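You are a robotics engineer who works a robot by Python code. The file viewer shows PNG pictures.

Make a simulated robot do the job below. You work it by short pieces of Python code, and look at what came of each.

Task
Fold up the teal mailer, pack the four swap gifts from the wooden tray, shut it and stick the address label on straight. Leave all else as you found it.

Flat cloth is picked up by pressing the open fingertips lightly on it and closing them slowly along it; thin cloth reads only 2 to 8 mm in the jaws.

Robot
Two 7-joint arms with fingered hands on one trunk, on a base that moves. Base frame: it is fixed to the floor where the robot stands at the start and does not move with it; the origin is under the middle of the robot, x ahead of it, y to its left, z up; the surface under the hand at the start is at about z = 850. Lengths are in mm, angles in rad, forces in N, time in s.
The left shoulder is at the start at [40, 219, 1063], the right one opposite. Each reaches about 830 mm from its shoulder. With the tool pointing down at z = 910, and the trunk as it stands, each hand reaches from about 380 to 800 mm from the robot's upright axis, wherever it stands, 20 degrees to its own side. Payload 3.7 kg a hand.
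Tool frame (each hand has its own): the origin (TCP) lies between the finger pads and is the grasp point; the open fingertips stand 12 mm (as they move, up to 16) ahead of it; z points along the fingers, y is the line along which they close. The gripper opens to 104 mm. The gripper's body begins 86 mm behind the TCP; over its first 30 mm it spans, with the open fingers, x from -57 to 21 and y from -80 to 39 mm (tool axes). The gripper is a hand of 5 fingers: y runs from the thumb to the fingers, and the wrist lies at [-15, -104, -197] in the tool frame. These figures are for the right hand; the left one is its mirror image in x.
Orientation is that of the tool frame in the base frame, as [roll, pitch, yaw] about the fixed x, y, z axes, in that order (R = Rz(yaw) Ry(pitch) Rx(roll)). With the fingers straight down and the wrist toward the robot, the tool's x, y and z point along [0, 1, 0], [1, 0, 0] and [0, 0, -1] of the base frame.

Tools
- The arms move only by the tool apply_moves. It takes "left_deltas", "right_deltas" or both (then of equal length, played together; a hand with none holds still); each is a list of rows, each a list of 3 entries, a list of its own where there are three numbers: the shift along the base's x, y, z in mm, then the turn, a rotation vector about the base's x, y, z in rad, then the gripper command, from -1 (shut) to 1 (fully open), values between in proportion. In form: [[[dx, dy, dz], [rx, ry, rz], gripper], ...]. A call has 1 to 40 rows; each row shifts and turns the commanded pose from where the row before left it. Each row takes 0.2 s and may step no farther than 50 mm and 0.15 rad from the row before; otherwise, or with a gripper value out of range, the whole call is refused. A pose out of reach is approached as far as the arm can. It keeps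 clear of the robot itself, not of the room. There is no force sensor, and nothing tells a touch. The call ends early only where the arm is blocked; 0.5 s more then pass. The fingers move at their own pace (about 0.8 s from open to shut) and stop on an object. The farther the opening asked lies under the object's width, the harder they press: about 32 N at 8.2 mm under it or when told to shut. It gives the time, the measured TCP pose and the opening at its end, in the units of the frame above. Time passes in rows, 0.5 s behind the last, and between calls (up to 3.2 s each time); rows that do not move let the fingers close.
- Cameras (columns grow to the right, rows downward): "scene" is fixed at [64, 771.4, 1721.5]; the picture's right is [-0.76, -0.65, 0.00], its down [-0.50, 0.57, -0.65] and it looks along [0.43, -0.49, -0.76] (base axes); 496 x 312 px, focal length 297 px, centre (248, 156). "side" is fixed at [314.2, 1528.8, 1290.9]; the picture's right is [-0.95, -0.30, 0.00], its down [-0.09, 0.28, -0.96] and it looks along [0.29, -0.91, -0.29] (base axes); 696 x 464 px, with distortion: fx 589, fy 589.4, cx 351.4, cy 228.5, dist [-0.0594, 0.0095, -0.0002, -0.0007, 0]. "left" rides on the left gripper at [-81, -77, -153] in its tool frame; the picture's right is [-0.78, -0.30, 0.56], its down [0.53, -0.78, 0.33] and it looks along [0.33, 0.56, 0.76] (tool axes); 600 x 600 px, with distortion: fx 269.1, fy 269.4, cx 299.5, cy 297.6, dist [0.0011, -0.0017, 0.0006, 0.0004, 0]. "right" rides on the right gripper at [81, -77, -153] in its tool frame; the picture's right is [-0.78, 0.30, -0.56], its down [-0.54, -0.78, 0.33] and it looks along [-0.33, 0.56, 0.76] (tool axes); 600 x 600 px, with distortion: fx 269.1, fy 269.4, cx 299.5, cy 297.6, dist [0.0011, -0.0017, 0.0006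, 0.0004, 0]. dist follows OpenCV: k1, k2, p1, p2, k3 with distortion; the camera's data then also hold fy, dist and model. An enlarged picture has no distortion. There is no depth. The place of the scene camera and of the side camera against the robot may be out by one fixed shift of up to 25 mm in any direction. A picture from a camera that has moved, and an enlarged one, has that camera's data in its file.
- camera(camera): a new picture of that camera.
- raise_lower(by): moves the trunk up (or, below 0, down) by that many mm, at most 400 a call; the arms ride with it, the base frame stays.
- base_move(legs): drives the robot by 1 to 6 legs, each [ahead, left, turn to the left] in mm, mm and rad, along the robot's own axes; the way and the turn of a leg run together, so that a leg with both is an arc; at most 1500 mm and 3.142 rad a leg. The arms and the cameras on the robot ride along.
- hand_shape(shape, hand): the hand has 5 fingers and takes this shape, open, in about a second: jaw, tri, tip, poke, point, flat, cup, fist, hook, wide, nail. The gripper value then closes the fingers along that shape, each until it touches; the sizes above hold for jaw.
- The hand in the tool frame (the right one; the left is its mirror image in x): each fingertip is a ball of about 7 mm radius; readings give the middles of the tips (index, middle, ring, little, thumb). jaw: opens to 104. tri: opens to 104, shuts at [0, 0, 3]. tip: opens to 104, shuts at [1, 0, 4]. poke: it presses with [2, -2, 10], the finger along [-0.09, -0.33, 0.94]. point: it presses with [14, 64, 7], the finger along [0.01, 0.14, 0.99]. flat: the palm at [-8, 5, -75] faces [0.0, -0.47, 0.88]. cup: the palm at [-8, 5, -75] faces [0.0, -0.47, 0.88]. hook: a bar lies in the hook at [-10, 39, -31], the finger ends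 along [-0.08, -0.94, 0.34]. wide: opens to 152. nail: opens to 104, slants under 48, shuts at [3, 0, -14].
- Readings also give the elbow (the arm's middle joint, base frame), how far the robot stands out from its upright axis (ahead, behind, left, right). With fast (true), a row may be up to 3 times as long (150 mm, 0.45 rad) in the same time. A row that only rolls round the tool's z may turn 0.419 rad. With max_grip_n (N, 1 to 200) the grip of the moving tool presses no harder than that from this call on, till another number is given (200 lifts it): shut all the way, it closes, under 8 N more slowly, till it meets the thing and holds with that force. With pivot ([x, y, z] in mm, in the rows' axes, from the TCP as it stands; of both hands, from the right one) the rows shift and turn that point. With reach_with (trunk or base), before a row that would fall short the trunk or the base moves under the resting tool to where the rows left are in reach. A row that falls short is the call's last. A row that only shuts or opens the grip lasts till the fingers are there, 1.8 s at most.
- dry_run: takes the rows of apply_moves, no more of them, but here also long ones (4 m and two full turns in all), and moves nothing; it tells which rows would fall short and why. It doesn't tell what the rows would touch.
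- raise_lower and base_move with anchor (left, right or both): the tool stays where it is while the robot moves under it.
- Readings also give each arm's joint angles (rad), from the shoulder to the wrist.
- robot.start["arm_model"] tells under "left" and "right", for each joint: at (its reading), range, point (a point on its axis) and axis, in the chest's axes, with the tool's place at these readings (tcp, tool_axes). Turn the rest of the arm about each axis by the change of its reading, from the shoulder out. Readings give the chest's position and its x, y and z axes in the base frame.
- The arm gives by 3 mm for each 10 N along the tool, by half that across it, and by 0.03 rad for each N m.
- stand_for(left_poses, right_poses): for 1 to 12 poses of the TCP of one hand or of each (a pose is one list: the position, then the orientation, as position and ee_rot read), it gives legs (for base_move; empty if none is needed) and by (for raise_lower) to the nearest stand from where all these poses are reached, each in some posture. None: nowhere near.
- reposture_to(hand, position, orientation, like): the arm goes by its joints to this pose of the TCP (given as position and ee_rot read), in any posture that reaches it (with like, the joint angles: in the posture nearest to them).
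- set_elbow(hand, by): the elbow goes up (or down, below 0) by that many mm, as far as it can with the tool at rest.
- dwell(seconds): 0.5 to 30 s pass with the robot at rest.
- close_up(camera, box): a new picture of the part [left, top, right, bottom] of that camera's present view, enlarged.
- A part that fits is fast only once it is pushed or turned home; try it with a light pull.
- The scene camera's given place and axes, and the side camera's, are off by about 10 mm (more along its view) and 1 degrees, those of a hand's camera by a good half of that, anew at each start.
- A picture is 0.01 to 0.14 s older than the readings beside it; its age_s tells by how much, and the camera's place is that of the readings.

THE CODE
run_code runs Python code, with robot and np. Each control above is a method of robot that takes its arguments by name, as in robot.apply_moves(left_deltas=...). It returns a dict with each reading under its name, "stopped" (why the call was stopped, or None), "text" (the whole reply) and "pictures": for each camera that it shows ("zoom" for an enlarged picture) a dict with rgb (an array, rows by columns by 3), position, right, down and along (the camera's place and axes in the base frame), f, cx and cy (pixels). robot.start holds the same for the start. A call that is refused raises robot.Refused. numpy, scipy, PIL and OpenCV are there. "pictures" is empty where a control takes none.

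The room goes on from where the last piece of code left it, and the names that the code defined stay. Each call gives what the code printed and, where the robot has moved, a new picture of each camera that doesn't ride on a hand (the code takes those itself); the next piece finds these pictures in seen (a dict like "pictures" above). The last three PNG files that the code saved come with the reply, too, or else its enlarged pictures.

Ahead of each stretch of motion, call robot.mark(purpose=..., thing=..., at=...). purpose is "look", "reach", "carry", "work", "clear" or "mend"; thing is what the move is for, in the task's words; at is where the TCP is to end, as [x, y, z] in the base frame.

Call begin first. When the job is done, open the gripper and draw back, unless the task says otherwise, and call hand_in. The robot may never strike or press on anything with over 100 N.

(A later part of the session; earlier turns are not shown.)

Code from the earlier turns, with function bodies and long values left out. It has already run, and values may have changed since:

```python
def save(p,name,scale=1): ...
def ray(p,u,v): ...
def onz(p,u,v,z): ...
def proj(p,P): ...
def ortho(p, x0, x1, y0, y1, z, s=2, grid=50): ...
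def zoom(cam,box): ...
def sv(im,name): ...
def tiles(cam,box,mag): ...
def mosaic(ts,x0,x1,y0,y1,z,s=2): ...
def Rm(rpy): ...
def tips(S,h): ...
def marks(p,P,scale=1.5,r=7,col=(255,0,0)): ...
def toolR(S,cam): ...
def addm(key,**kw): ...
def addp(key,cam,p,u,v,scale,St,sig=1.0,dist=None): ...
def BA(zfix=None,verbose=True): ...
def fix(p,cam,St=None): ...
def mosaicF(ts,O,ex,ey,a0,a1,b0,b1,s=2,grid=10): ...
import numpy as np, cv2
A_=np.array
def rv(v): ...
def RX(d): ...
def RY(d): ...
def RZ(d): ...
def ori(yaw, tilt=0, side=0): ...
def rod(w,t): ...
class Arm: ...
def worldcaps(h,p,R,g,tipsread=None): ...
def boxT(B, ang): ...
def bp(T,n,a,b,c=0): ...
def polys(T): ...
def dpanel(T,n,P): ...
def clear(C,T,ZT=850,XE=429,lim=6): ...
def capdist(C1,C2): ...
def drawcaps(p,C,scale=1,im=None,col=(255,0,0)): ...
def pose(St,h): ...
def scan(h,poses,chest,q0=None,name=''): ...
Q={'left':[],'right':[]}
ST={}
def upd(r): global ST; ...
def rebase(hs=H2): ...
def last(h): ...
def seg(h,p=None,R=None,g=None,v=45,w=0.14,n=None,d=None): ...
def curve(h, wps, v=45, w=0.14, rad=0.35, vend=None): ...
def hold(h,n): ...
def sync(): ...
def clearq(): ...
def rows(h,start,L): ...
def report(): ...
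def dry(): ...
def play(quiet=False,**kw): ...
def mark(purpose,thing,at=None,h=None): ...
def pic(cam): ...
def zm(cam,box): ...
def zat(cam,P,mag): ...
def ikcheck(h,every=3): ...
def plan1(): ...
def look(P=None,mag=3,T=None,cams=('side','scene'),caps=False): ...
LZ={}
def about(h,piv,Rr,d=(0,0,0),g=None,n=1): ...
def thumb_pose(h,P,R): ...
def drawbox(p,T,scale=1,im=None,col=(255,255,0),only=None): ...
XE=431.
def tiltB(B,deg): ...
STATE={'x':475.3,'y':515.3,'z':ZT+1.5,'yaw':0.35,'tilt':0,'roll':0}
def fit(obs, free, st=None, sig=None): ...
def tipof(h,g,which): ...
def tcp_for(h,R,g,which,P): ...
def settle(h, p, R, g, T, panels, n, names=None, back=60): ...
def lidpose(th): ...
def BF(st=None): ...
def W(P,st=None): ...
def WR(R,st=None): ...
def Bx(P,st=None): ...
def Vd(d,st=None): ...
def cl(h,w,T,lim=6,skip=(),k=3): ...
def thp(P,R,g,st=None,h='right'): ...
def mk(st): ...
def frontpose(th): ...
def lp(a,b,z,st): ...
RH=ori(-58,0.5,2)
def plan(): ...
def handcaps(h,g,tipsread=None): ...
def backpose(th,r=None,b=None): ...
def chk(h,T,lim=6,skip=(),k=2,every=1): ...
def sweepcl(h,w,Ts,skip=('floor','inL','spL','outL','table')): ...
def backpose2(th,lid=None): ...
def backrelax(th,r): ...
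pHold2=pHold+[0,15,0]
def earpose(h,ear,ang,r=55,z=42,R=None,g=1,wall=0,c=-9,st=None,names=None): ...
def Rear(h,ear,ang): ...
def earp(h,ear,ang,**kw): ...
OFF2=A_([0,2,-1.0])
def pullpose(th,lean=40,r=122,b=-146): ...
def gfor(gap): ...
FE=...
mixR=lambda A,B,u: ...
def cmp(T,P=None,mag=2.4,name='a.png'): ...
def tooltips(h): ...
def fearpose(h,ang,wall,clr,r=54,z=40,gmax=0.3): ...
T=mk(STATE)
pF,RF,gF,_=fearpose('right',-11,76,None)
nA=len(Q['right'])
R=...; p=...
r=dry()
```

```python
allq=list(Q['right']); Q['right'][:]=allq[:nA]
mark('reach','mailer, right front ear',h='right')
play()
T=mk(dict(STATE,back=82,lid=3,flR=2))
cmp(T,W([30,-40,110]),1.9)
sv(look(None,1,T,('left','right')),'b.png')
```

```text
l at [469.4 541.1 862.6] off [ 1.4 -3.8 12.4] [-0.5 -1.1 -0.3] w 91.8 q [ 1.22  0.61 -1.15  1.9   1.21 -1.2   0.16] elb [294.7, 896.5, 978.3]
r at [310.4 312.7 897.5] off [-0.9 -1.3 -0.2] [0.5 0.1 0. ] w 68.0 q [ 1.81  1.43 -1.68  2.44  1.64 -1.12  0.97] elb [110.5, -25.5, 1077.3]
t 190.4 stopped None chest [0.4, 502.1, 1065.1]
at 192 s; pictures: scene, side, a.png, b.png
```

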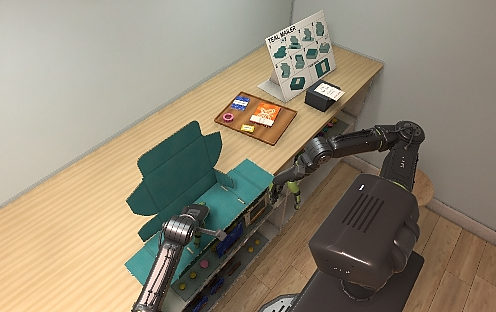

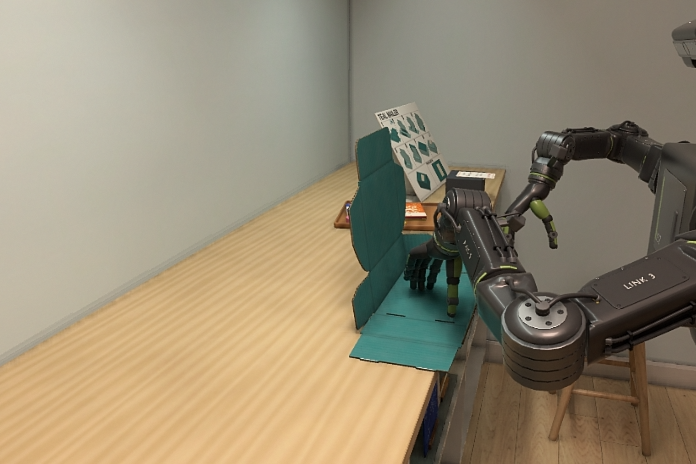

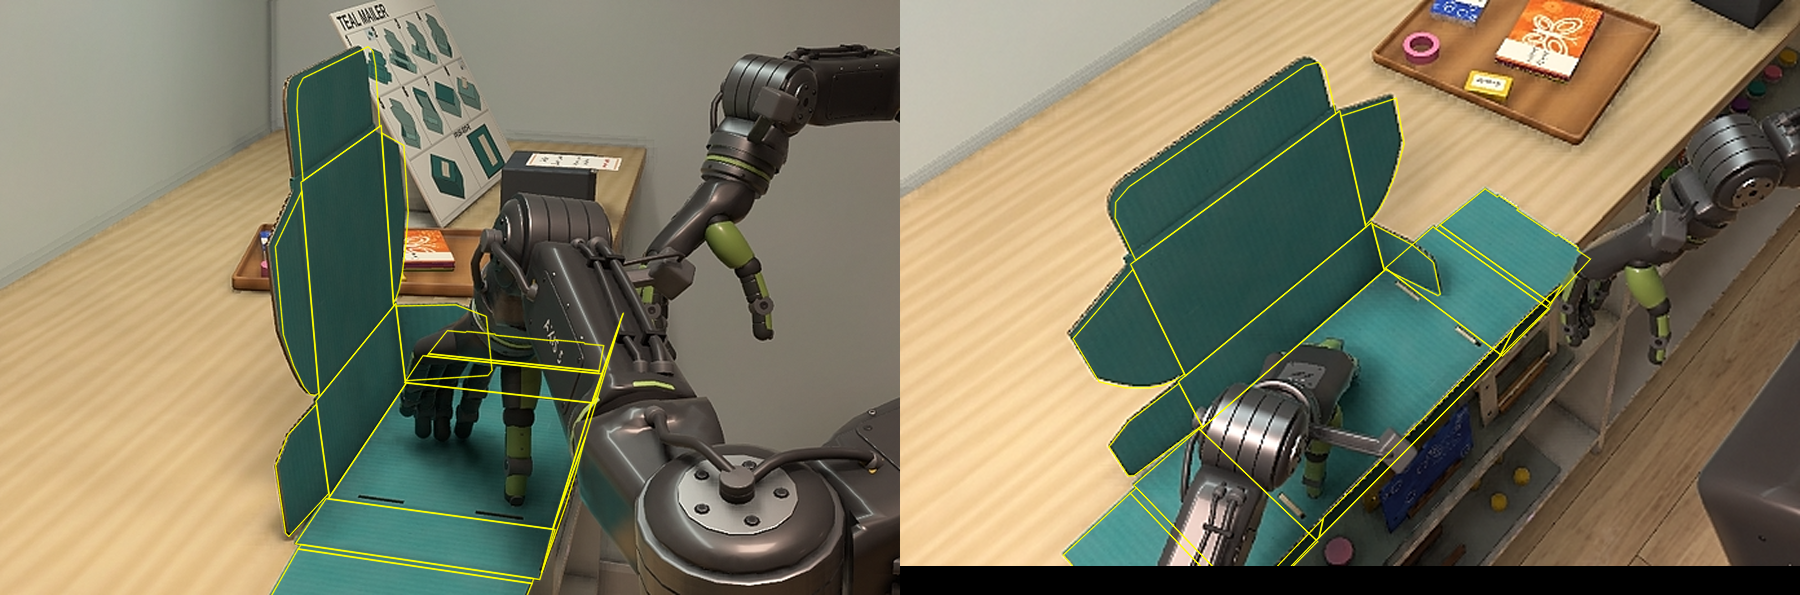

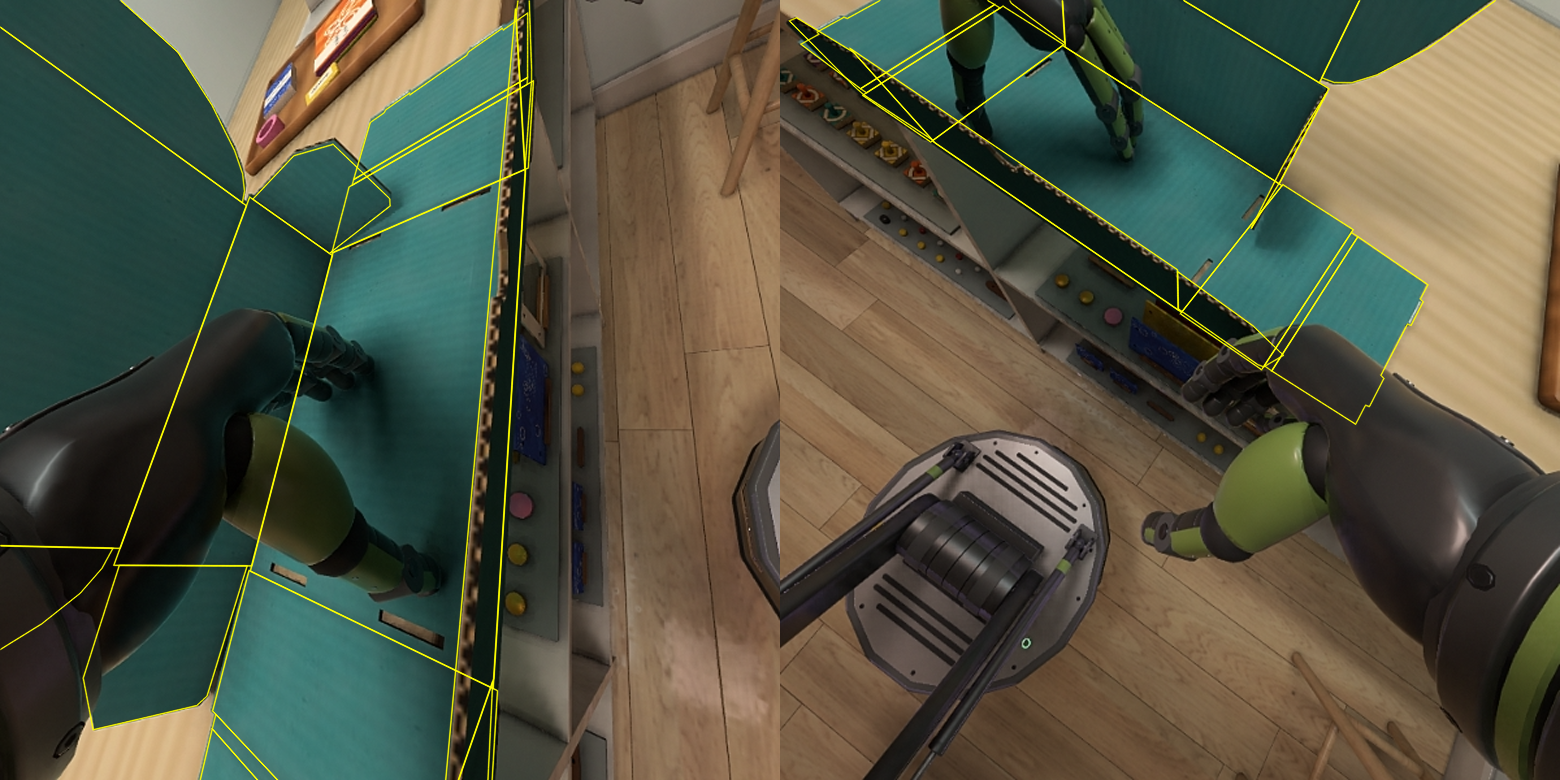

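```python
STATE.update(back=82,lid=1.5,flR=2,beR=83)
clearq(); Q['right'][:]=allq[nA:]
mark('work','mailer, right front ear',h='right')
play()
print(tooltips('right'))
T=mk(dict(STATE,front=86,feR=148))
z=zm('left',[290,0,450,160]); z2=zm('right',[230,260,430,460]); LZ['zl']=(z,1.2); LZ['zr']=(z2,1.2)
sv(np.hstack([drawbox(z,T,1.2),drawbox(z2,T,1.2)]),'a.png')
cmp(T,W([-50,-80,50]),4,'b.png')
```

```text
l at [470.2 541.2 862.7] off [ 2.2 -3.7 12.5] [-0.7 -1.  -0. ] w 91.8 q [ 1.22  0.61 -1.15  1.9   1.21 -1.2   0.17] elb [292.5, 892.1, 978.1]
r at [414.5 407.3 897.4] off [ 0.1 -4.   1.2] [ 0.1  0.  -0.3] w 25.4 q [ 1.87  0.76 -1.76  2.29  1.12 -1.36  1.68] elb [283.3, 80.8, 1128.0]
t 194.2 stopped None chest [1.5, 503.5, 1060.5]
[[6.0, 15.0, 1.0], [-11.0, 14.0, 1.0], [-27.0, 24.0, -0.0], [-43.0, 25.0, -13.0], [0.0, -5.0, -3.0]]
at 196 s; pictures: scene, side, a.png, b.png
```

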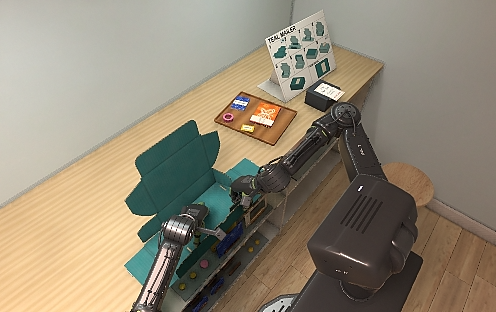

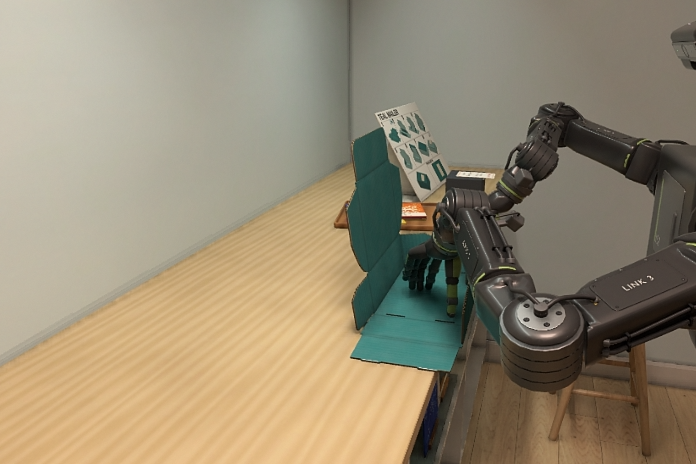

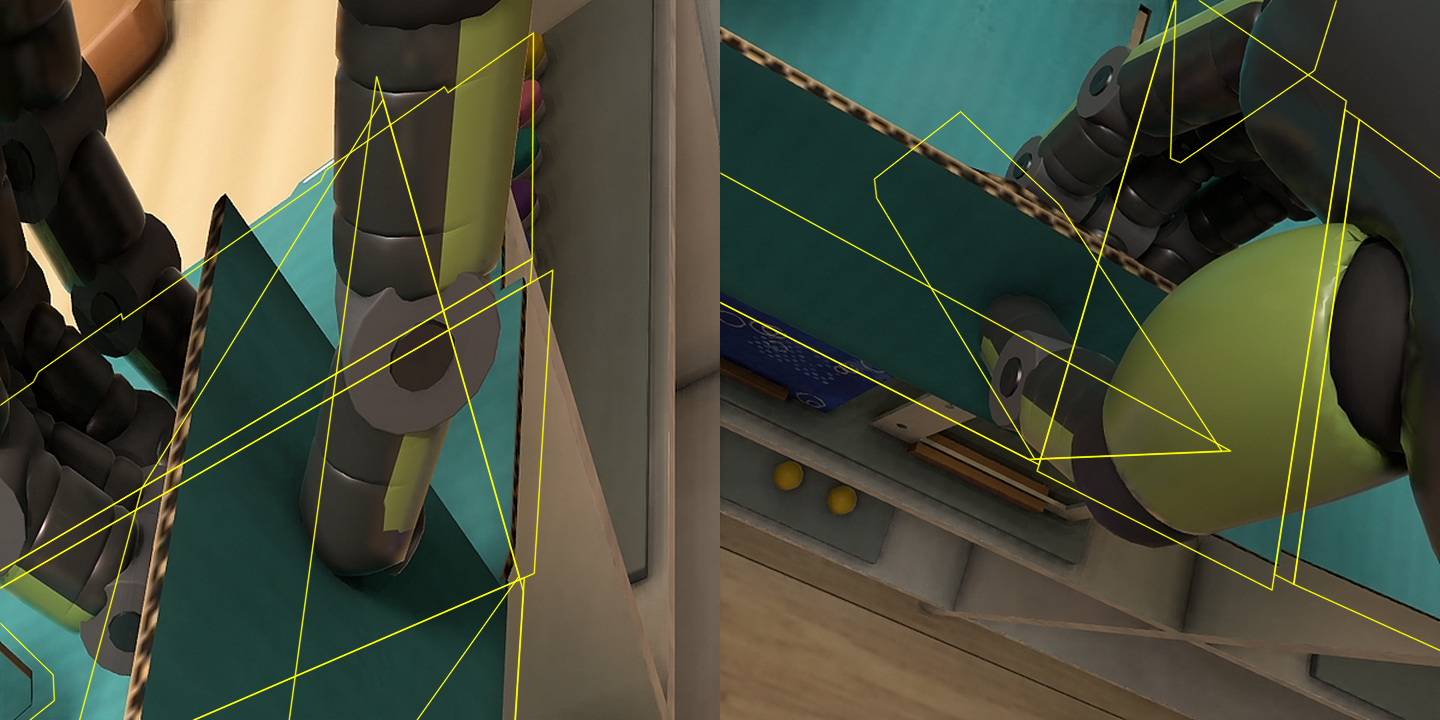

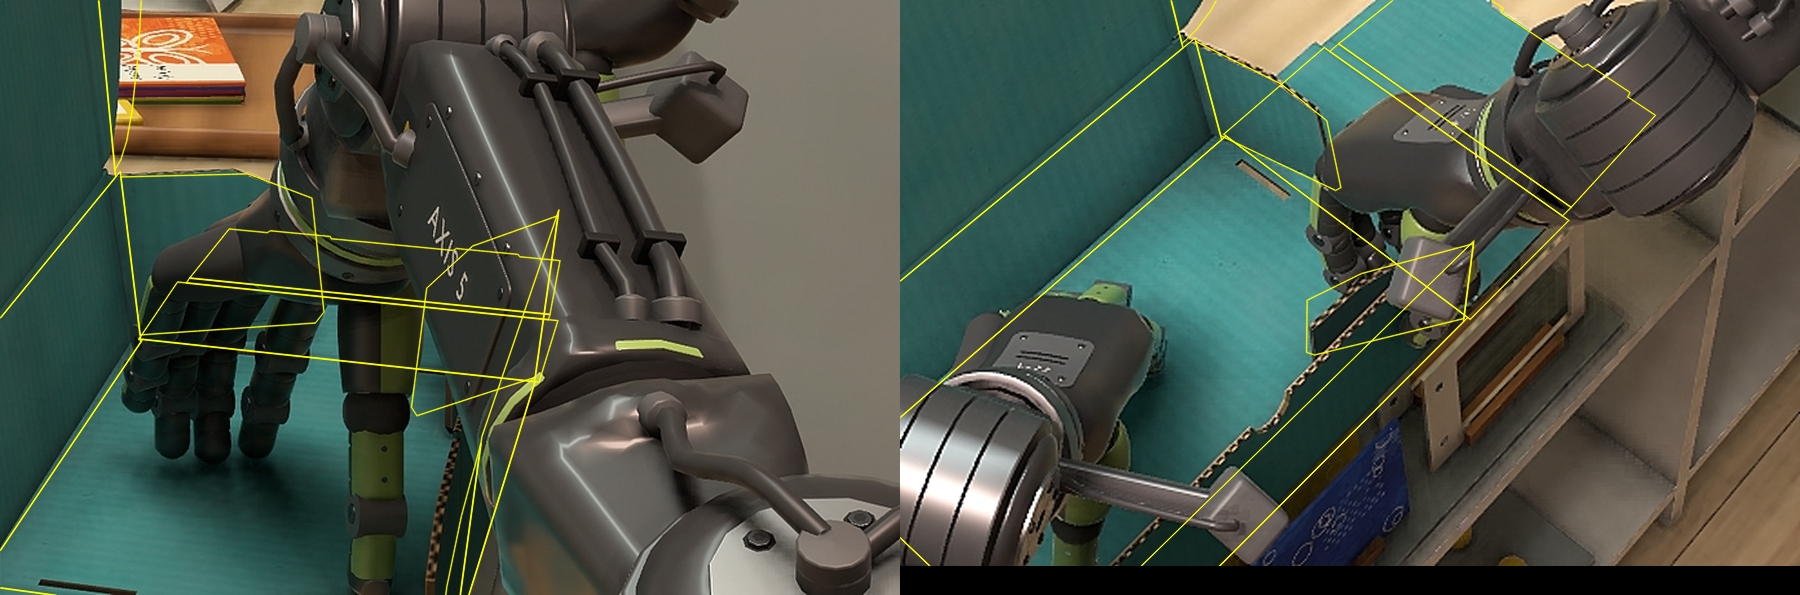

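```python
st=fit([('zl',224,196,'front',-156.4,-122.6,0),('zl',505,581,'front',-81.4,-122.6,-1.5),('zl',522,279,'outR',-83,-200.8,1.5),('scene',1310-900,325,'feR',-138.5,-200,0)],['front','feR','x'],dict(STATE,front=104,feR=160))
clearq()
for ang,wl,c,gm in [(140,80,4,0.3),(122,78,12,0.3),(104,78,20,0.4),(88,78,30,0.45),(76,78,30,0.45)]:
    p,R,g,Tt=fearpose('right',ang,wl,c,gmax=gm); Q['right'].append((p+OFF2+[1,0,0],R,g))
mark('work','mailer, right front ear (ease back)',h='right')
play()
print(tooltips('right'))
T=mk(dict(STATE,front=80,feR=100))
sv(look(None,1,T,('left','right')),'a.png')
cmp(T,W([-30,-100,50]),4,'b.png')
```

```text
{'front': 98.5, 'feR': 167.6, 'x': 490.6} res [0.3 2.5 0.6 3.7]
l at [471.3 542.4 863.3] off [ 3.3 -2.5 13.1] [-0.4 -0.9  0.2] w 91.4 q [ 1.23  0.61 -1.15  1.9   1.21 -1.21  0.17] elb [294.4, 892.5, 976.2]
r at [401.9 342.9 909.2] off [ 0.5 -3.6  0.5] [ 0.3  0.  -0.2] w 73.7 q [ 1.9   1.08 -1.74  2.29  1.36 -1.21  1.38] elb [206.1, 18.2, 1109.8]
t 197.7 stopped None chest [3.0, 502.8, 1059.9]
[[6.0, 44.0, 4.0], [-11.0, 45.0, 4.0], [-27.0, 45.0, 1.0], [-43.0, 47.0, -14.0], [-0.0, -46.0, 3.0]]
at 199 s; pictures: scene, side, a.png, b.png
```

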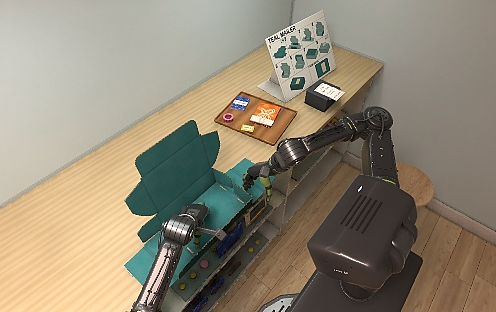

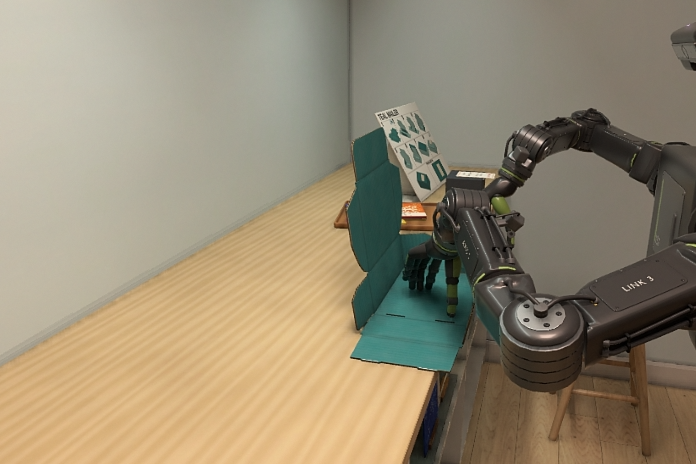

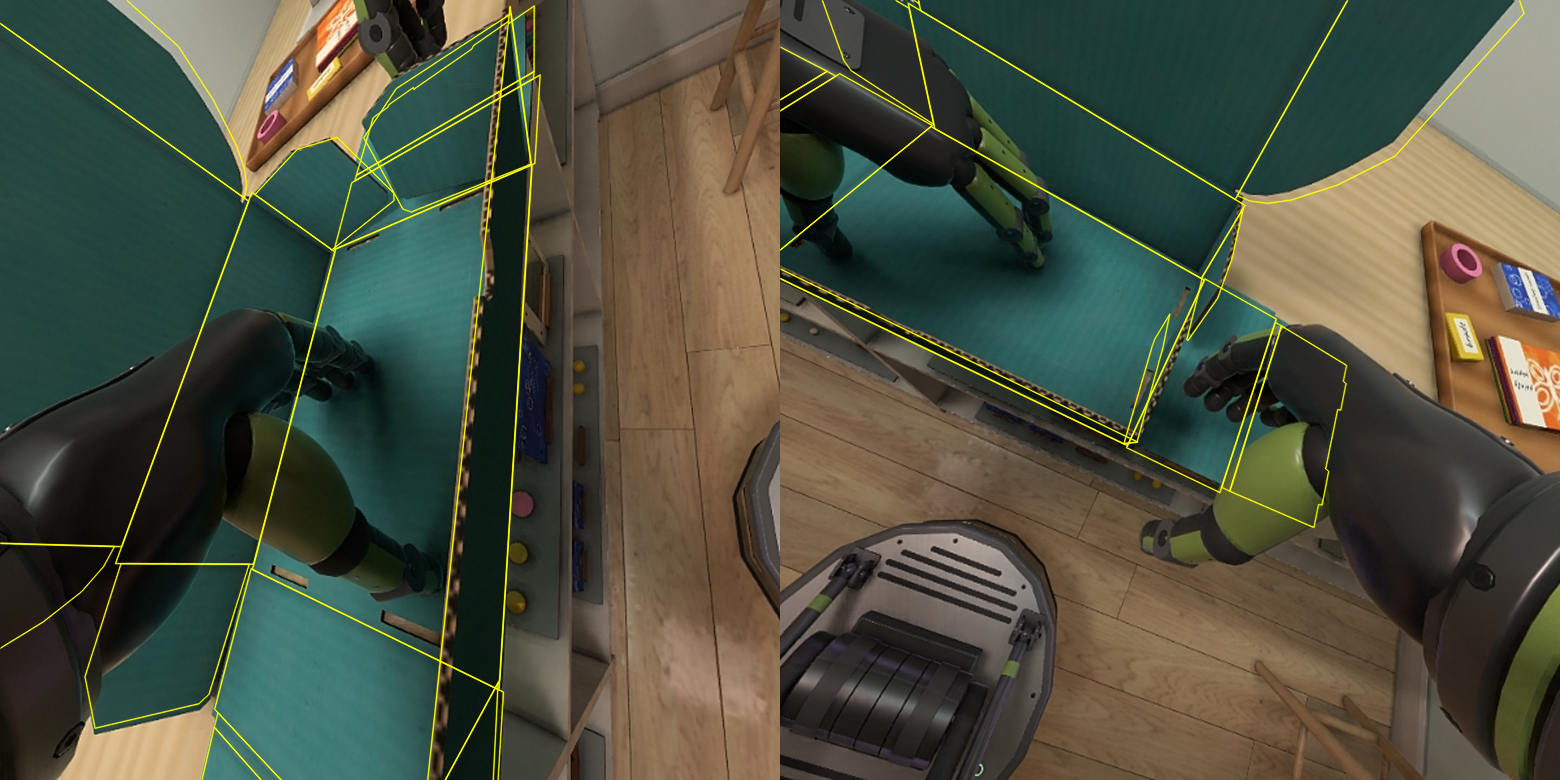

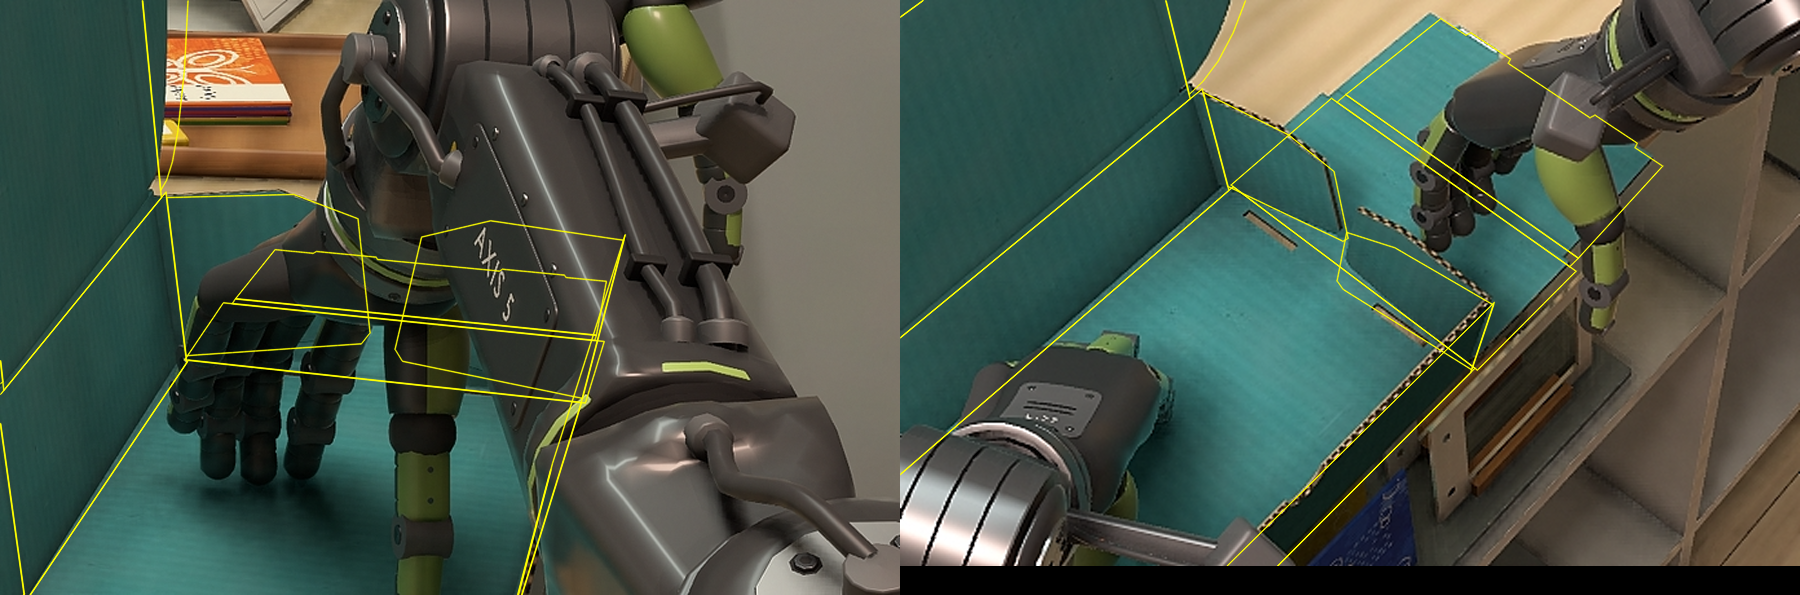

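```python
T=mk(dict(STATE,front=79,feR=89))
z1=zat('scene',W([0,-220,10]),5); z2=zat('side',W([0,240,0]),5); z3=zm('right',[250,180,470,420])
LZ['z1']=(z1,700/z1['rgb'].shape[1]); LZ['z2']=(z2,700/z2['rgb'].shape[1]); LZ['z3']=(z3,1.0)
ims=[cv2.resize(z['rgb'],None,fx=s,fy=s,interpolation=cv2.INTER_CUBIC) for z,s in [LZ['z1'],LZ['z2'],LZ['z3']]]
sv(np.hstack([np.pad(i,((0,600-i.shape[0]),(0,0),(0,0))) for i in ims]),'a.png'); print([i.shape for i in ims])
```

```text
[(440, 700, 3), (463, 700, 3), (600, 600, 3)]
at 201 s; pictures: a.png
```

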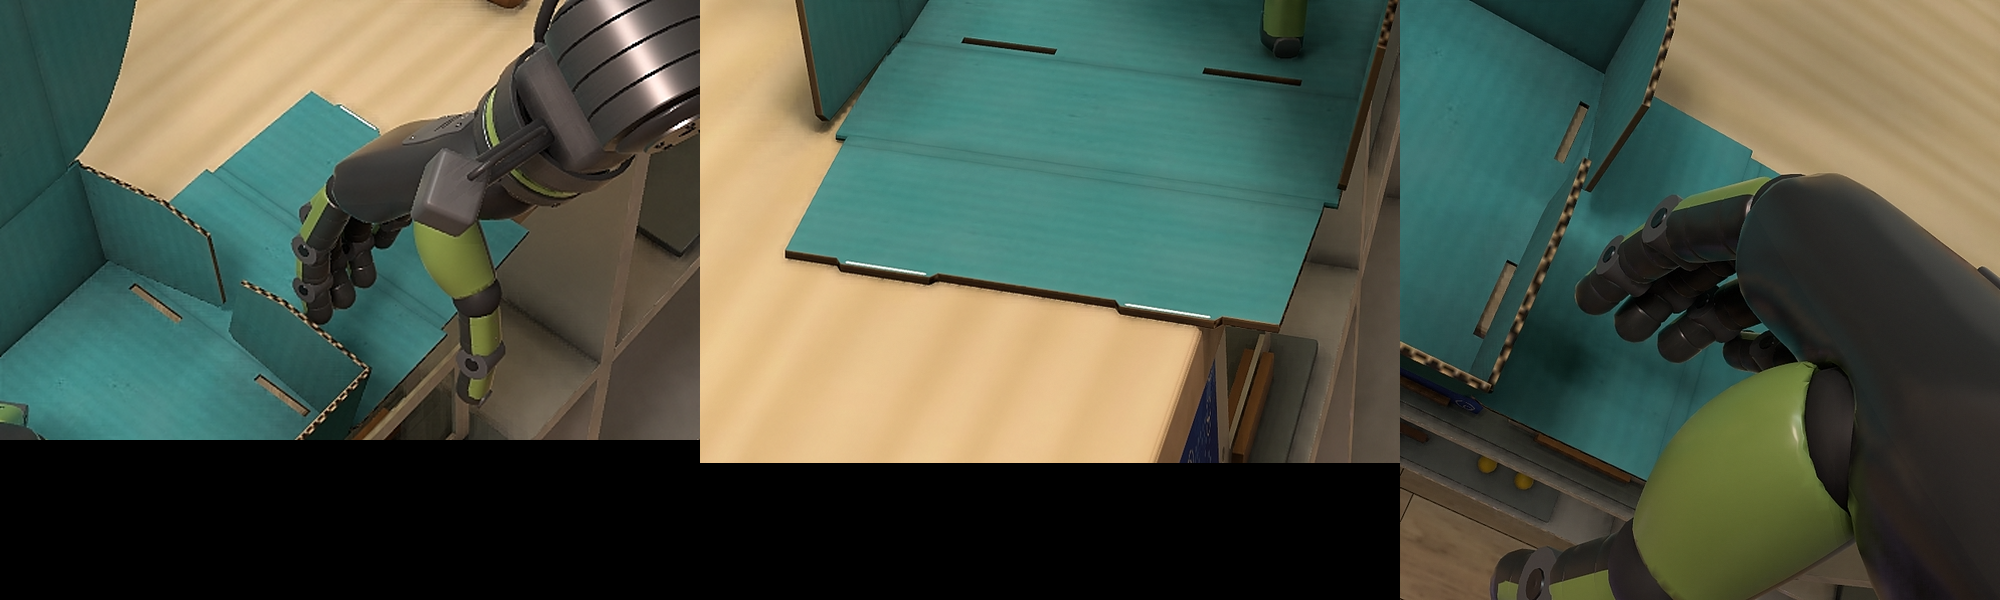

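```python
obs=[('z1',311,91,'inR',76,-280.6),('z1',527,231,'inR',-76,-280.6),('z1',207,170,'outR',83,-200.8),('z1',441,327,'outR',-83,-200.8),
('z2',86,251,'inL',76,280.6),('z2',579,325,'inL',-76,280.6),('z2',136,135,'outL',83,200.8),('z2',638,204,'outL',-83,200.8),
('z3',352,149,'outR',83,-200.8),('z3',188,160,'feR',-138.5,-200,0),('z3',90,387,'front',-156.4,-122.6,0),('z3',189,190,'beR',87,-199,0),('z3',248,105,'beR',138.5,-200,0),
('z1',243,283,'feR',-138.5,-200,0),('z1',368,370,'front',-156.4,-122.6,0),('z1',210,236,'beR',138.5,-200,0),('z1',80,162,'back',156.4,-122.6,0)]
st=fit(obs,['x','y','yaw','front','feR','back','beR'],dict(STATE,front=79,feR=89))
STATE.update(st)
print('table edge in box frame at b=-260:',Bx([XE,235,851]).round(1))
```

```text
{'x': 488.1, 'y': 496.2, 'yaw': 0.4, 'front': 79.1, 'feR': 90.2, 'back': 80.6, 'beR': 82.0} res [0.6 0.6 1.3 4.5 0.4 0.3 0.5 0.4 1.1 0.6 1.  1.3 0.6 1.1 0.7 0.9 1.4]
table edge in box frame at b=-260: [ -58.9 -260.8    1.5]
at 201 s; pictures: none, as the robot has not moved
```

```python
def sidekey(h,a,b,z,yaw,tilt,g,lean=0):
    s=1 if h=='right' else -1
    R=WR(ori(s*yaw,tilt,s*lean)); p=tcp_for(h,R,g,'index',W([a,s*b,z])); return p,R,float(g)
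def sidestate(h,o,phi):
    k='R' if h=='right' else 'L'; st=dict(STATE); st.update({'out'+k:o,'sp'+k:phi/2,'in'+k:phi/2}); 
    if o>70: st['be'+k]=max(st.get('be'+k,0),90); st['fe'+k]=max(st.get('fe'+k,0),90)
    return st
def polarA(al,rho=126): return -125.7-rho*np.cos(np.radians(al)), rho*np.sin(np.radians(al))
def polarB(be,rho=52): return -122.3+rho*np.sin(np.radians(be)), 76+rho*np.cos(np.radians(be))
T=mk(STATE)
for yaw,tilt in [(12,50),(20,50),(20,56),(28,52)]:
    for a in [-74,-77,-80]:
        w=sidekey('right',a,-238,-20,yaw,tilt,1)
        tp=[Bx(w[0]+w[1]@tipof('right',1,n)).round(0).tolist() for n in ['index','middle','ring']]
        print(yaw,tilt,a,tp,cl('right',w,T,12,k=4),(w[0]+w[1]@A_([-15,-104,-197])).round(0))
```

```text
12 50 -74 [[-74.0, -238.0, -20.0], [-70.0, -254.0, -21.0], [-69.0, -272.0, -17.0]] [(0.2, 'ringD', 'inR'), (1.2, 'ring', 'inR'), (2.1, 'ring', 'table'), (2.2, 'middleD', 'inR')] [168. 182. 833.]
12 50 -77 [[-77.0, -238.0, -20.0], [-73.0, -254.0, -21.0], [-72.0, -272.0, -17.0]] [(2.6, 'ringD', 'inR'), (3.0, 'ring', 'inR'), (4.4, 'middleD', 'inR'), (5.1, 'middle', 'inR')] [165. 182. 833.]
12 50 -80 [[-80.0, -238.0, -20.0], [-76.0, -254.0, -21.0], [-75.0, -272.0, -17.0]] [(4.9, 'ring', 'inR'), (5.2, 'ringD', 'inR'), (6.8, 'middleD', 'inR'), (7.1, 'middle', 'inR')] [162. 182. 833.]
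20 50 -74 [[-74.0, -238.0, -20.0], [-67.0, -254.0, -21.0], [-64.0, -271.0, -17.0]] [(-2.6, 'ringD', 'inR'), (-2.5, 'ring', 'table'), (-1.4, 'ring', 'inR'), (0.5, 'middleD', 'inR')] [181. 148. 833.]
20 50 -77 [[-77.0, -238.0, -20.0], [-70.0, -254.0, -21.0], [-67.0, -271.0, -17.0]] [(-1.2, 'ringD', 'inR'), (-0.2, 'ring', 'inR'), (0.5, 'ring', 'table'), (2.3, 'middleD', 'inR')] [178. 148. 833.]
20 50 -80 [[-80.0, -238.0, -20.0], [-73.0, -254.0, -21.0], [-70.0, -271.0, -17.0]] [(0.8, 'ringD', 'inR'), (1.7, 'ring', 'inR'), (3.5, 'ring', 'table'), (4.5, 'middleD', 'inR')] [175. 148. 833.]
20 56 -74 [[-74.0, -238.0, -20.0], [-67.0, -254.0, -21.0], [-64.0, -271.0, -17.0]] [(-2.3, 'ring', 'table'), (-0.3, 'ringD', 'inR'), (0.7, 'ring', 'inR'), (1.1, 'middle', 'table')] [182. 149. 806.]
20 56 -77 [[-77.0, -238.0, -20.0], [-70.0, -254.0, -21.0], [-67.0, -271.0, -17.0]] [(0.7, 'ring', 'table'), (1.0, 'ringD', 'inR'), (2.0, 'ring', 'inR'), (4.1, 'middle', 'table')] [179. 149. 806.]
20 56 -80 [[-80.0, -238.0, -20.0], [-73.0, -254.0, -21.0], [-70.0, -271.0, -17.0]] [(3.0, 'ringD', 'inR'), (3.7, 'ring', 'inR'), (3.7, 'ring', 'table'), (6.4, 'middleD', 'inR')] [176. 148. 806.]
28 52 -74 [[-74.0, -238.0, -20.0], [-65.0, -253.0, -21.0], [-60.0, -269.0, -17.0]] [(-6.9, 'ring', 'table'), (-4.2, 'ringD', 'inR'), (-1.0, 'middle', 'table'), (-0.9, 'ring', 'inR')] [199. 117. 824.]
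28 52 -77 [[-77.0, -238.0, -20.0], [-68.0, -253.0, -21.0], [-63.0, -269.0, -17.0]] [(-3.9, 'ring', 'table'), (-2.9, 'ringD', 'inR'), (-0.9, 'ring', 'inR'), (1.2, 'middleD', 'inR')] [196. 117. 824.]
28 52 -80 [[-80.0, -238.0, -20.0], [-71.0, -253.0, -21.0], [-66.0, -269.0, -17.0]] [(-1.6, 'ringD', 'inR'), (-0.9, 'ring', 'table'), (-0.5, 'ring', 'inR'), (3.0, 'middleD', 'inR')] [193. 117. 824.]
at 201 s; pictures: none, as the robot has not moved
```

```python
def rollkeys(h):
    K=[]
    # (outer, phi), key
    K.append(((0,0),sidekey(h,-75,-238,-23,14,54,1,4)))
    K.append(((4,0),sidekey(h,-75,-238,-6,14,54,1,4)))
    K.append(((10,0),sidekey(h,-74,-239,12,16,53,1,4)))
    for al,a,yaw,tilt,g,rho in [(14,-68,22,52,1,120),(22,-60,30,51,1,123),(31,-54,38,50,1,125),(40,-49,46,50,0.95,126),(49,-44,54,50,0.85,126),(58,-38,62,50,0.7,126),(67,-32,70,50,0.55,126),(76,-27,78,50,0.45,127),(85,-22,85,50,0.4,128)]:
        b,z=polarA(al,rho); K.append(((al+4,0),sidekey(h,a,b,z,yaw,tilt,g,np.interp(al,[14,50],[4,0]))))
    for be,tilt,gap in [(8,50,87),(28,50,87),(48,49,87),(68,42,86),(88,32,80),(106,24,73),(124,16,62),(140,8,51),(153,3,40)]:
        b,z=polarB(be); K.append(((90,be+10),sidekey(h,-20,b,z,90,tilt,gfor(gap))))
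    return K
K=rollkeys('right')
CL=worldcaps('left',pHold2,RH,1)
for (o,ph),w in K:
    Tt=mk(sidestate('right',o,ph)); C=worldcaps('right',*w)
    print(o,ph,w[0].round(0),round(w[2],2),'th',Bx(w[0]+w[1]@tipof('right',w[2],'thumb')).round(0),'wr',(w[0]+w[1]@A_([-15,-104,-197])).round(0),cl('right',w,Tt,12,k=4),round(capdist(C,CL)[0]))
clearq()
p,R,g=last('right'); w0=K[0][1]
curve('right',[(p+[-45,-35,5],mixR(R,w0[1],0.2),0.7),(w0[0]+[-32,0,40],mixR(R,w0[1],0.75),1),(w0[0]+[-22,0,0]+OFF2,w0[1],1)],v=40,w=0.145)
seg('right',w0[0]+OFF2,w0[1],1,n=2)
chk('right',T,25)
nA=len(Q['right'])
for _,w in K[1:]: seg('right',w[0]+OFF2,w[1],w[2],v=48,w=0.148)
print(len(Q['right']))
r=dry(); ikcheck('right')
```

```text
0 0 [381. 243. 780.] 1.0 th [-141. -261. -118.] wr [175. 160. 811.] [(0.2, 'ring', 'table'), (2.9, 'middle', 'table'), (4.0, 'ringD', 'inR'), (5.0, 'ring', 'inR')] 234
4 0 [381. 243. 797.] 1.0 th [-141. -261. -101.] wr [175. 160. 828.] [(-1.5, 'ringD', 'inR'), (-0.6, 'ring', 'inR'), (0.1, 'middleD', 'inR'), (0.2, 'ring', 'table')] 233
10 0 [381. 240. 816.] 1.0 th [-141. -265.  -82.] wr [180. 151. 851.] [(-4.7, 'ringD', 'inR'), (-3.7, 'ring', 'inR'), (-3.5, 'middle', 'inR'), (-3.2, 'middleD', 'inR')] 233
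18 0 [389. 233. 834.] 1.0 th [-134. -275.  -64.] wr [198. 124. 872.] [(-5.1, 'middleD', 'inR'), (-2.7, 'middle', 'inR'), (-1.9, 'index', 'inR'), (-1.3, 'indexD', 'inR')] 235
26 0 [399. 231. 851.] 1.0 th [-122. -282.  -45.] wr [224.  99. 894.] [(-3.3, 'middleD', 'inR'), (-2.7, 'indexD', 'inR'), (-1.4, 'index', 'inR'), (0.6, 'middle', 'inR')] 232
35 0 [408. 233. 870.] 1.0 th [-111. -285.  -26.] wr [252.  81. 917.] [(-0.1, 'indexD', 'inR'), (0.9, 'index', 'inR'), (2.4, 'middleD', 'inR'), (4.1, 'middle', 'inR')] 226
44 0 [418. 241. 888.] 0.95 th [ -97. -280.   -7.] wr [281.  71. 935.] [(0.9, 'index', 'inR'), (2.2, 'indexD', 'inR'), (6.2, 'middleD', 'inR'), (7.2, 'middle', 'inR')] 218
53 0 [428. 253. 904.] 0.85 th [ -81. -270.   11.] wr [314.  67. 951.] [(0.7, 'index', 'inR'), (4.0, 'indexD', 'inR'), (8.4, 'middleD', 'inR'), (8.6, 'middle', 'inR')] 206
62 0 [440. 269. 919.] 0.7 th [ -64. -254.   29.] wr [353.  70. 966.] [(0.5, 'index', 'inR'), (5.6, 'indexD', 'inR'), (7.3, 'middle', 'inR'), (9.8, 'middleD', 'inR')] 192
71 0 [452. 288. 931.] 0.55 th [ -47. -235.   44.] wr [393.  78. 978.] [(0.3, 'index', 'inR'), (5.4, 'middle', 'inR'), (7.2, 'indexD', 'inR'), (10.5, 'middleD', 'inR')] 177
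80 0 [462. 308. 941.] 0.45 th [ -33. -215.   55.] wr [433.  91. 988.] [(0.1, 'index', 'inR'), (3.1, 'middle', 'inR'), (8.3, 'ring', 'inR'), (9.2, 'indexD', 'inR')] 160
89 0 [471. 328. 946.] 0.4 th [ -21. -194.   61.] wr [468. 110. 993.] [(-0.0, 'index', 'inR'), (0.9, 'middle', 'inR'), (4.7, 'ring', 'inR'), (11.0, 'middleD', 'inR')] 141
90 18 [475. 351. 946.] 0.4 th [ -14. -172.   61.] wr [492. 133. 993.] [(-5.1, 'middle', 'inR'), (-4.5, 'index', 'inR'), (-1.8, 'ring', 'inR'), (9.5, 'middleD', 'inR')] 120
90 38 [475. 368. 940.] 0.4 th [ -14. -155.   56.] wr [491. 150. 987.] [(-5.9, 'middle', 'inR'), (-5.2, 'index', 'inR'), (-2.0, 'ring', 'inR'), (11.2, 'indexD', 'inR')] 102
90 58 [475. 382. 930.] 0.4 th [ -14. -141.   46.] wr [491. 165. 980.] [(-6.2, 'middle', 'inR'), (-5.6, 'index', 'inR'), (-2.1, 'ring', 'inR'), (6.8, 'thumb', 'outR')] 86
90 78 [475. 388. 919.] 0.38 th [ -14. -139.   39.] wr [491. 179. 996.] [(-6.1, 'middle', 'inR'), (-5.5, 'index', 'inR'), (-2.2, 'ring', 'inR'), (4.0, 'thumb', 'outR')] 73
90 98 [475. 390. 909.] 0.26 th [ -14. -139.   36.] wr [ 491.  198. 1021.] [(-5.7, 'middle', 'inR'), (-5.2, 'index', 'inR'), (-2.0, 'ring', 'inR'), (4.0, 'thumb', 'outR')] 63
90 116 [475. 389. 900.] 0.13 th [ -14. -139.   33.] wr [ 491.  214. 1037.] [(-5.1, 'middle', 'inR'), (-4.8, 'index', 'inR'), (-1.8, 'ring', 'inR'), (4.7, 'thumb', 'outR')] 62
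90 134 [475. 386. 891.] -0.09 th [ -14. -139.   31.] wr [ 491.  232. 1052.] [(-4.5, 'middle', 'inR'), (-4.3, 'index', 'inR'), (-1.7, 'ring', 'inR'), (4.4, 'thumb', 'outR')] 65
90 150 [475. 382. 886.] -0.3 th [ -14. -140.   30.] wr [ 491.  252. 1066.] [(-4.0, 'middle', 'inR'), (-3.9, 'index', 'inR'), (-1.6, 'ring', 'inR'), (4.5, 'little', 'inR')] 70
90 163 [475. 378. 882.] -0.51 th [ -14. -139.   29.] wr [ 491.  264. 1073.] [(-3.7, 'middle', 'inR'), (-3.6, 'index', 'inR'), (-1.7, 'ring', 'inR'), (3.3, 'little', 'inR')] 75
0 [373. 325. 912.] 0.61 zmin 897 []
1 [357. 305. 904.] 0.72 zmin 889 []
2 [354. 290. 884.] 0.8 zmin 861 []
3 [352. 274. 863.] 0.86 zmin 832 [(18.8, 'middle', 'inR'), (19.4, 'ring', 'inR')]
4 [350. 258. 842.] 0.93 zmin 803 [(8.0, 'middle', 'inR'), (8.2, 'ring', 'inR')]
5 [350. 245. 820.] 0.99 zmin 775 [(3.3, 'ring', 'inR'), (4.9, 'middle', 'inR')]
6 [354. 244. 800.] 1.0 zmin 748 [(6.9, 'ring', 'inR'), (9.6, 'middle', 'inR')]
7 [359. 245. 779.] 1.0 zmin 723 [(18.2, 'ring', 'inR'), (20.9, 'ringD', 'inR')]
8 [370. 245. 779.] 1.0 zmin 723 [(11.2, 'ring', 'table'), (11.6, 'ringD', 'inR')]
9 [381. 245. 779.] 1.0 zmin 723 [(0.2, 'ring', 'table'), (2.9, 'middle', 'table')]
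31
31 rows: right hand would fall short: row 2, 3, 4, 5, 6, 7, 8 (row 2: joint 4 at its end (1 is at the shoulder); short by 22.0 mm and 0.122 rad; another posture of the arm reaches the last pose; with reach_with the robot looks for a place from which the rows are in reach)
right fingertips at the last pose, as now bent (base frame): [[468.0, 422.0, 880.0], [485.0, 423.0, 880.0], [501.0, 423.0, 883.0], [517.0, 423.0, 898.0], [475.0, 332.0, 876.0]]
0 [373. 325. 912.] [ 1.87  1.24 -1.7   2.49  1.21 -1.21  1.41] err 0 0.00 elb [ 164.  -10. 1093.] wr [ 275.  262. 1103.]
1 [357. 305. 904.] [ 1.78  1.43 -1.68  2.51  1.01 -1.14  1.37] err 48 0.12 elb [ 110.  -28. 1071.] wr [ 263.  223. 1083.]
2 [354. 290. 884.] [ 1.61  1.61 -1.73  2.51  0.68 -0.97  1.36] err 86 0.19 elb [  54.  -35. 1057.] wr [ 248.  185. 1037.]
3 [352. 274. 863.] [ 1.43  1.75 -1.82  2.51  0.22 -0.77  1.49] err 98 0.20 elb [  12.  -33. 1060.] wr [220. 160. 984.]
4 [350. 258. 842.] [ 1.31  1.78 -1.97  2.51 -0.39 -0.66  1.81] err 68 0.14 elb [   1.  -32. 1064.] wr [188. 156. 937.]
5 [350. 245. 820.] [ 1.17  1.73 -2.07  2.51 -0.98 -0.73  2.2 ] err 11 0.02 elb [  15.  -33. 1063.] wr [160. 165. 903.]
6 [354. 244. 800.] [ 0.94  1.6  -2.02  2.41 -1.31 -0.94  2.38] err 0 0.00 elb [  50.  -34. 1048.] wr [153. 165. 859.]
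9 [381. 245. 779.] [ 0.64  1.45 -1.74  2.22 -1.46 -1.06  2.46] err 0 0.00 elb [  80.  -29. 1011.] wr [175. 162. 810.]
12 [389. 235. 833.] [ 0.65  1.65 -1.54  2.29 -1.56 -0.77  2.69] err 0 0.00 elb [  45.  -35. 1064.] wr [197. 125. 871.]
14 [408. 235. 869.] [-0.08  1.8  -0.66  2.17 -1.93 -0.69  3.  ] err 9 0.24 elb [  68.  -29. 1118.] wr [251.  82. 917.]
15 [418. 243. 887.] [-0.72  2.4  -0.42  2.09 -1.65 -1.33  3.  ] err 9 0.25 elb [ 210.   63. 1219.] wr [281.  72. 935.]
16 [428. 255. 903.] [-0.78  2.57 -0.44  2.01 -1.65 -1.49  3.  ] err 15 0.34 elb [ 243.  105. 1233.] wr [311.  67. 950.]
17 [440. 271. 918.] [-0.78  2.57 -0.4   1.92 -1.72 -1.51  3.  ] err 27 0.44 elb [ 244.  106. 1233.] wr [339.  61. 959.]
18 [452. 290. 930.] [-0.8   2.57 -0.34  1.83 -1.79 -1.53  3.  ] err 41 0.54 elb [ 247.  107. 1230.] wr [367.  57. 967.]
19 [462. 310. 940.] [-0.82  2.57 -0.29  1.73 -1.84 -1.57  3.  ] err 57 0.64 elb [ 252.  108. 1225.] wr [393.  52. 974.]
20 [471. 330. 945.] [-0.85  2.57 -0.25  1.64 -1.89 -1.6   3.  ] err 74 0.72 elb [ 257.  109. 1219.] wr [416.  51. 979.]
21 [475. 353. 945.] [-0.88  2.57 -0.19  1.59 -1.92 -1.6   3.  ] err 88 0.77 elb [ 262.  109. 1214.] wr [433.  57. 981.]
22 [475. 370. 939.] [-0.88  2.57 -0.14  1.61 -1.92 -1.55  3.  ] err 89 0.76 elb [ 264.  110. 1212.] wr [437.  74. 978.]
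23 [475. 384. 929.] [-0.9   2.57 -0.09  1.62 -1.93 -1.49  3.  ] err 90 0.75 elb [ 266.  111. 1210.] wr [439.  88. 974.]
24 [475. 390. 918.] [-0.85  2.57 -0.09  1.67 -1.96 -1.36  3.  ] err 94 0.74 elb [ 259.  111. 1220.] wr [436.  97. 986.]
25 [475. 391. 913.] [-0.81  2.57 -0.09  1.7  -1.98 -1.27  3.  ] err 97 0.74 elb [ 253.  111. 1228.] wr [432. 101. 995.]
26 [475. 392. 908.] [-0.78  2.57 -0.09  1.73 -2.   -1.19  3.  ] err 100 0.74 elb [ 247.  111. 1235.] wr [ 428.  106. 1004.]
27 [475. 391. 899.] [-0.74  2.57 -0.09  1.78 -2.03 -1.06  3.  ] err 103 0.74 elb [ 239.  111. 1243.] wr [ 422.  113. 1014.]
28 [475. 388. 890.] [-0.7   2.57 -0.09  1.82 -2.04 -0.93  3.  ] err 106 0.73 elb [ 232.  111. 1250.] wr [ 415.  121. 1021.]
29 [475. 384. 885.] [-0.67  2.57 -0.09  1.86 -2.05 -0.82  3.  ] err 108 0.73 elb [ 226.  111. 1256.] wr [ 408.  128. 1026.]
30 [475. 380. 881.] [-0.66  2.57 -0.09  1.88 -2.05 -0.75  3.  ] err 109 0.72 elb [ 224.  111. 1258.] wr [ 404.  131. 1028.]
at 203 s; pictures: scene, side
```

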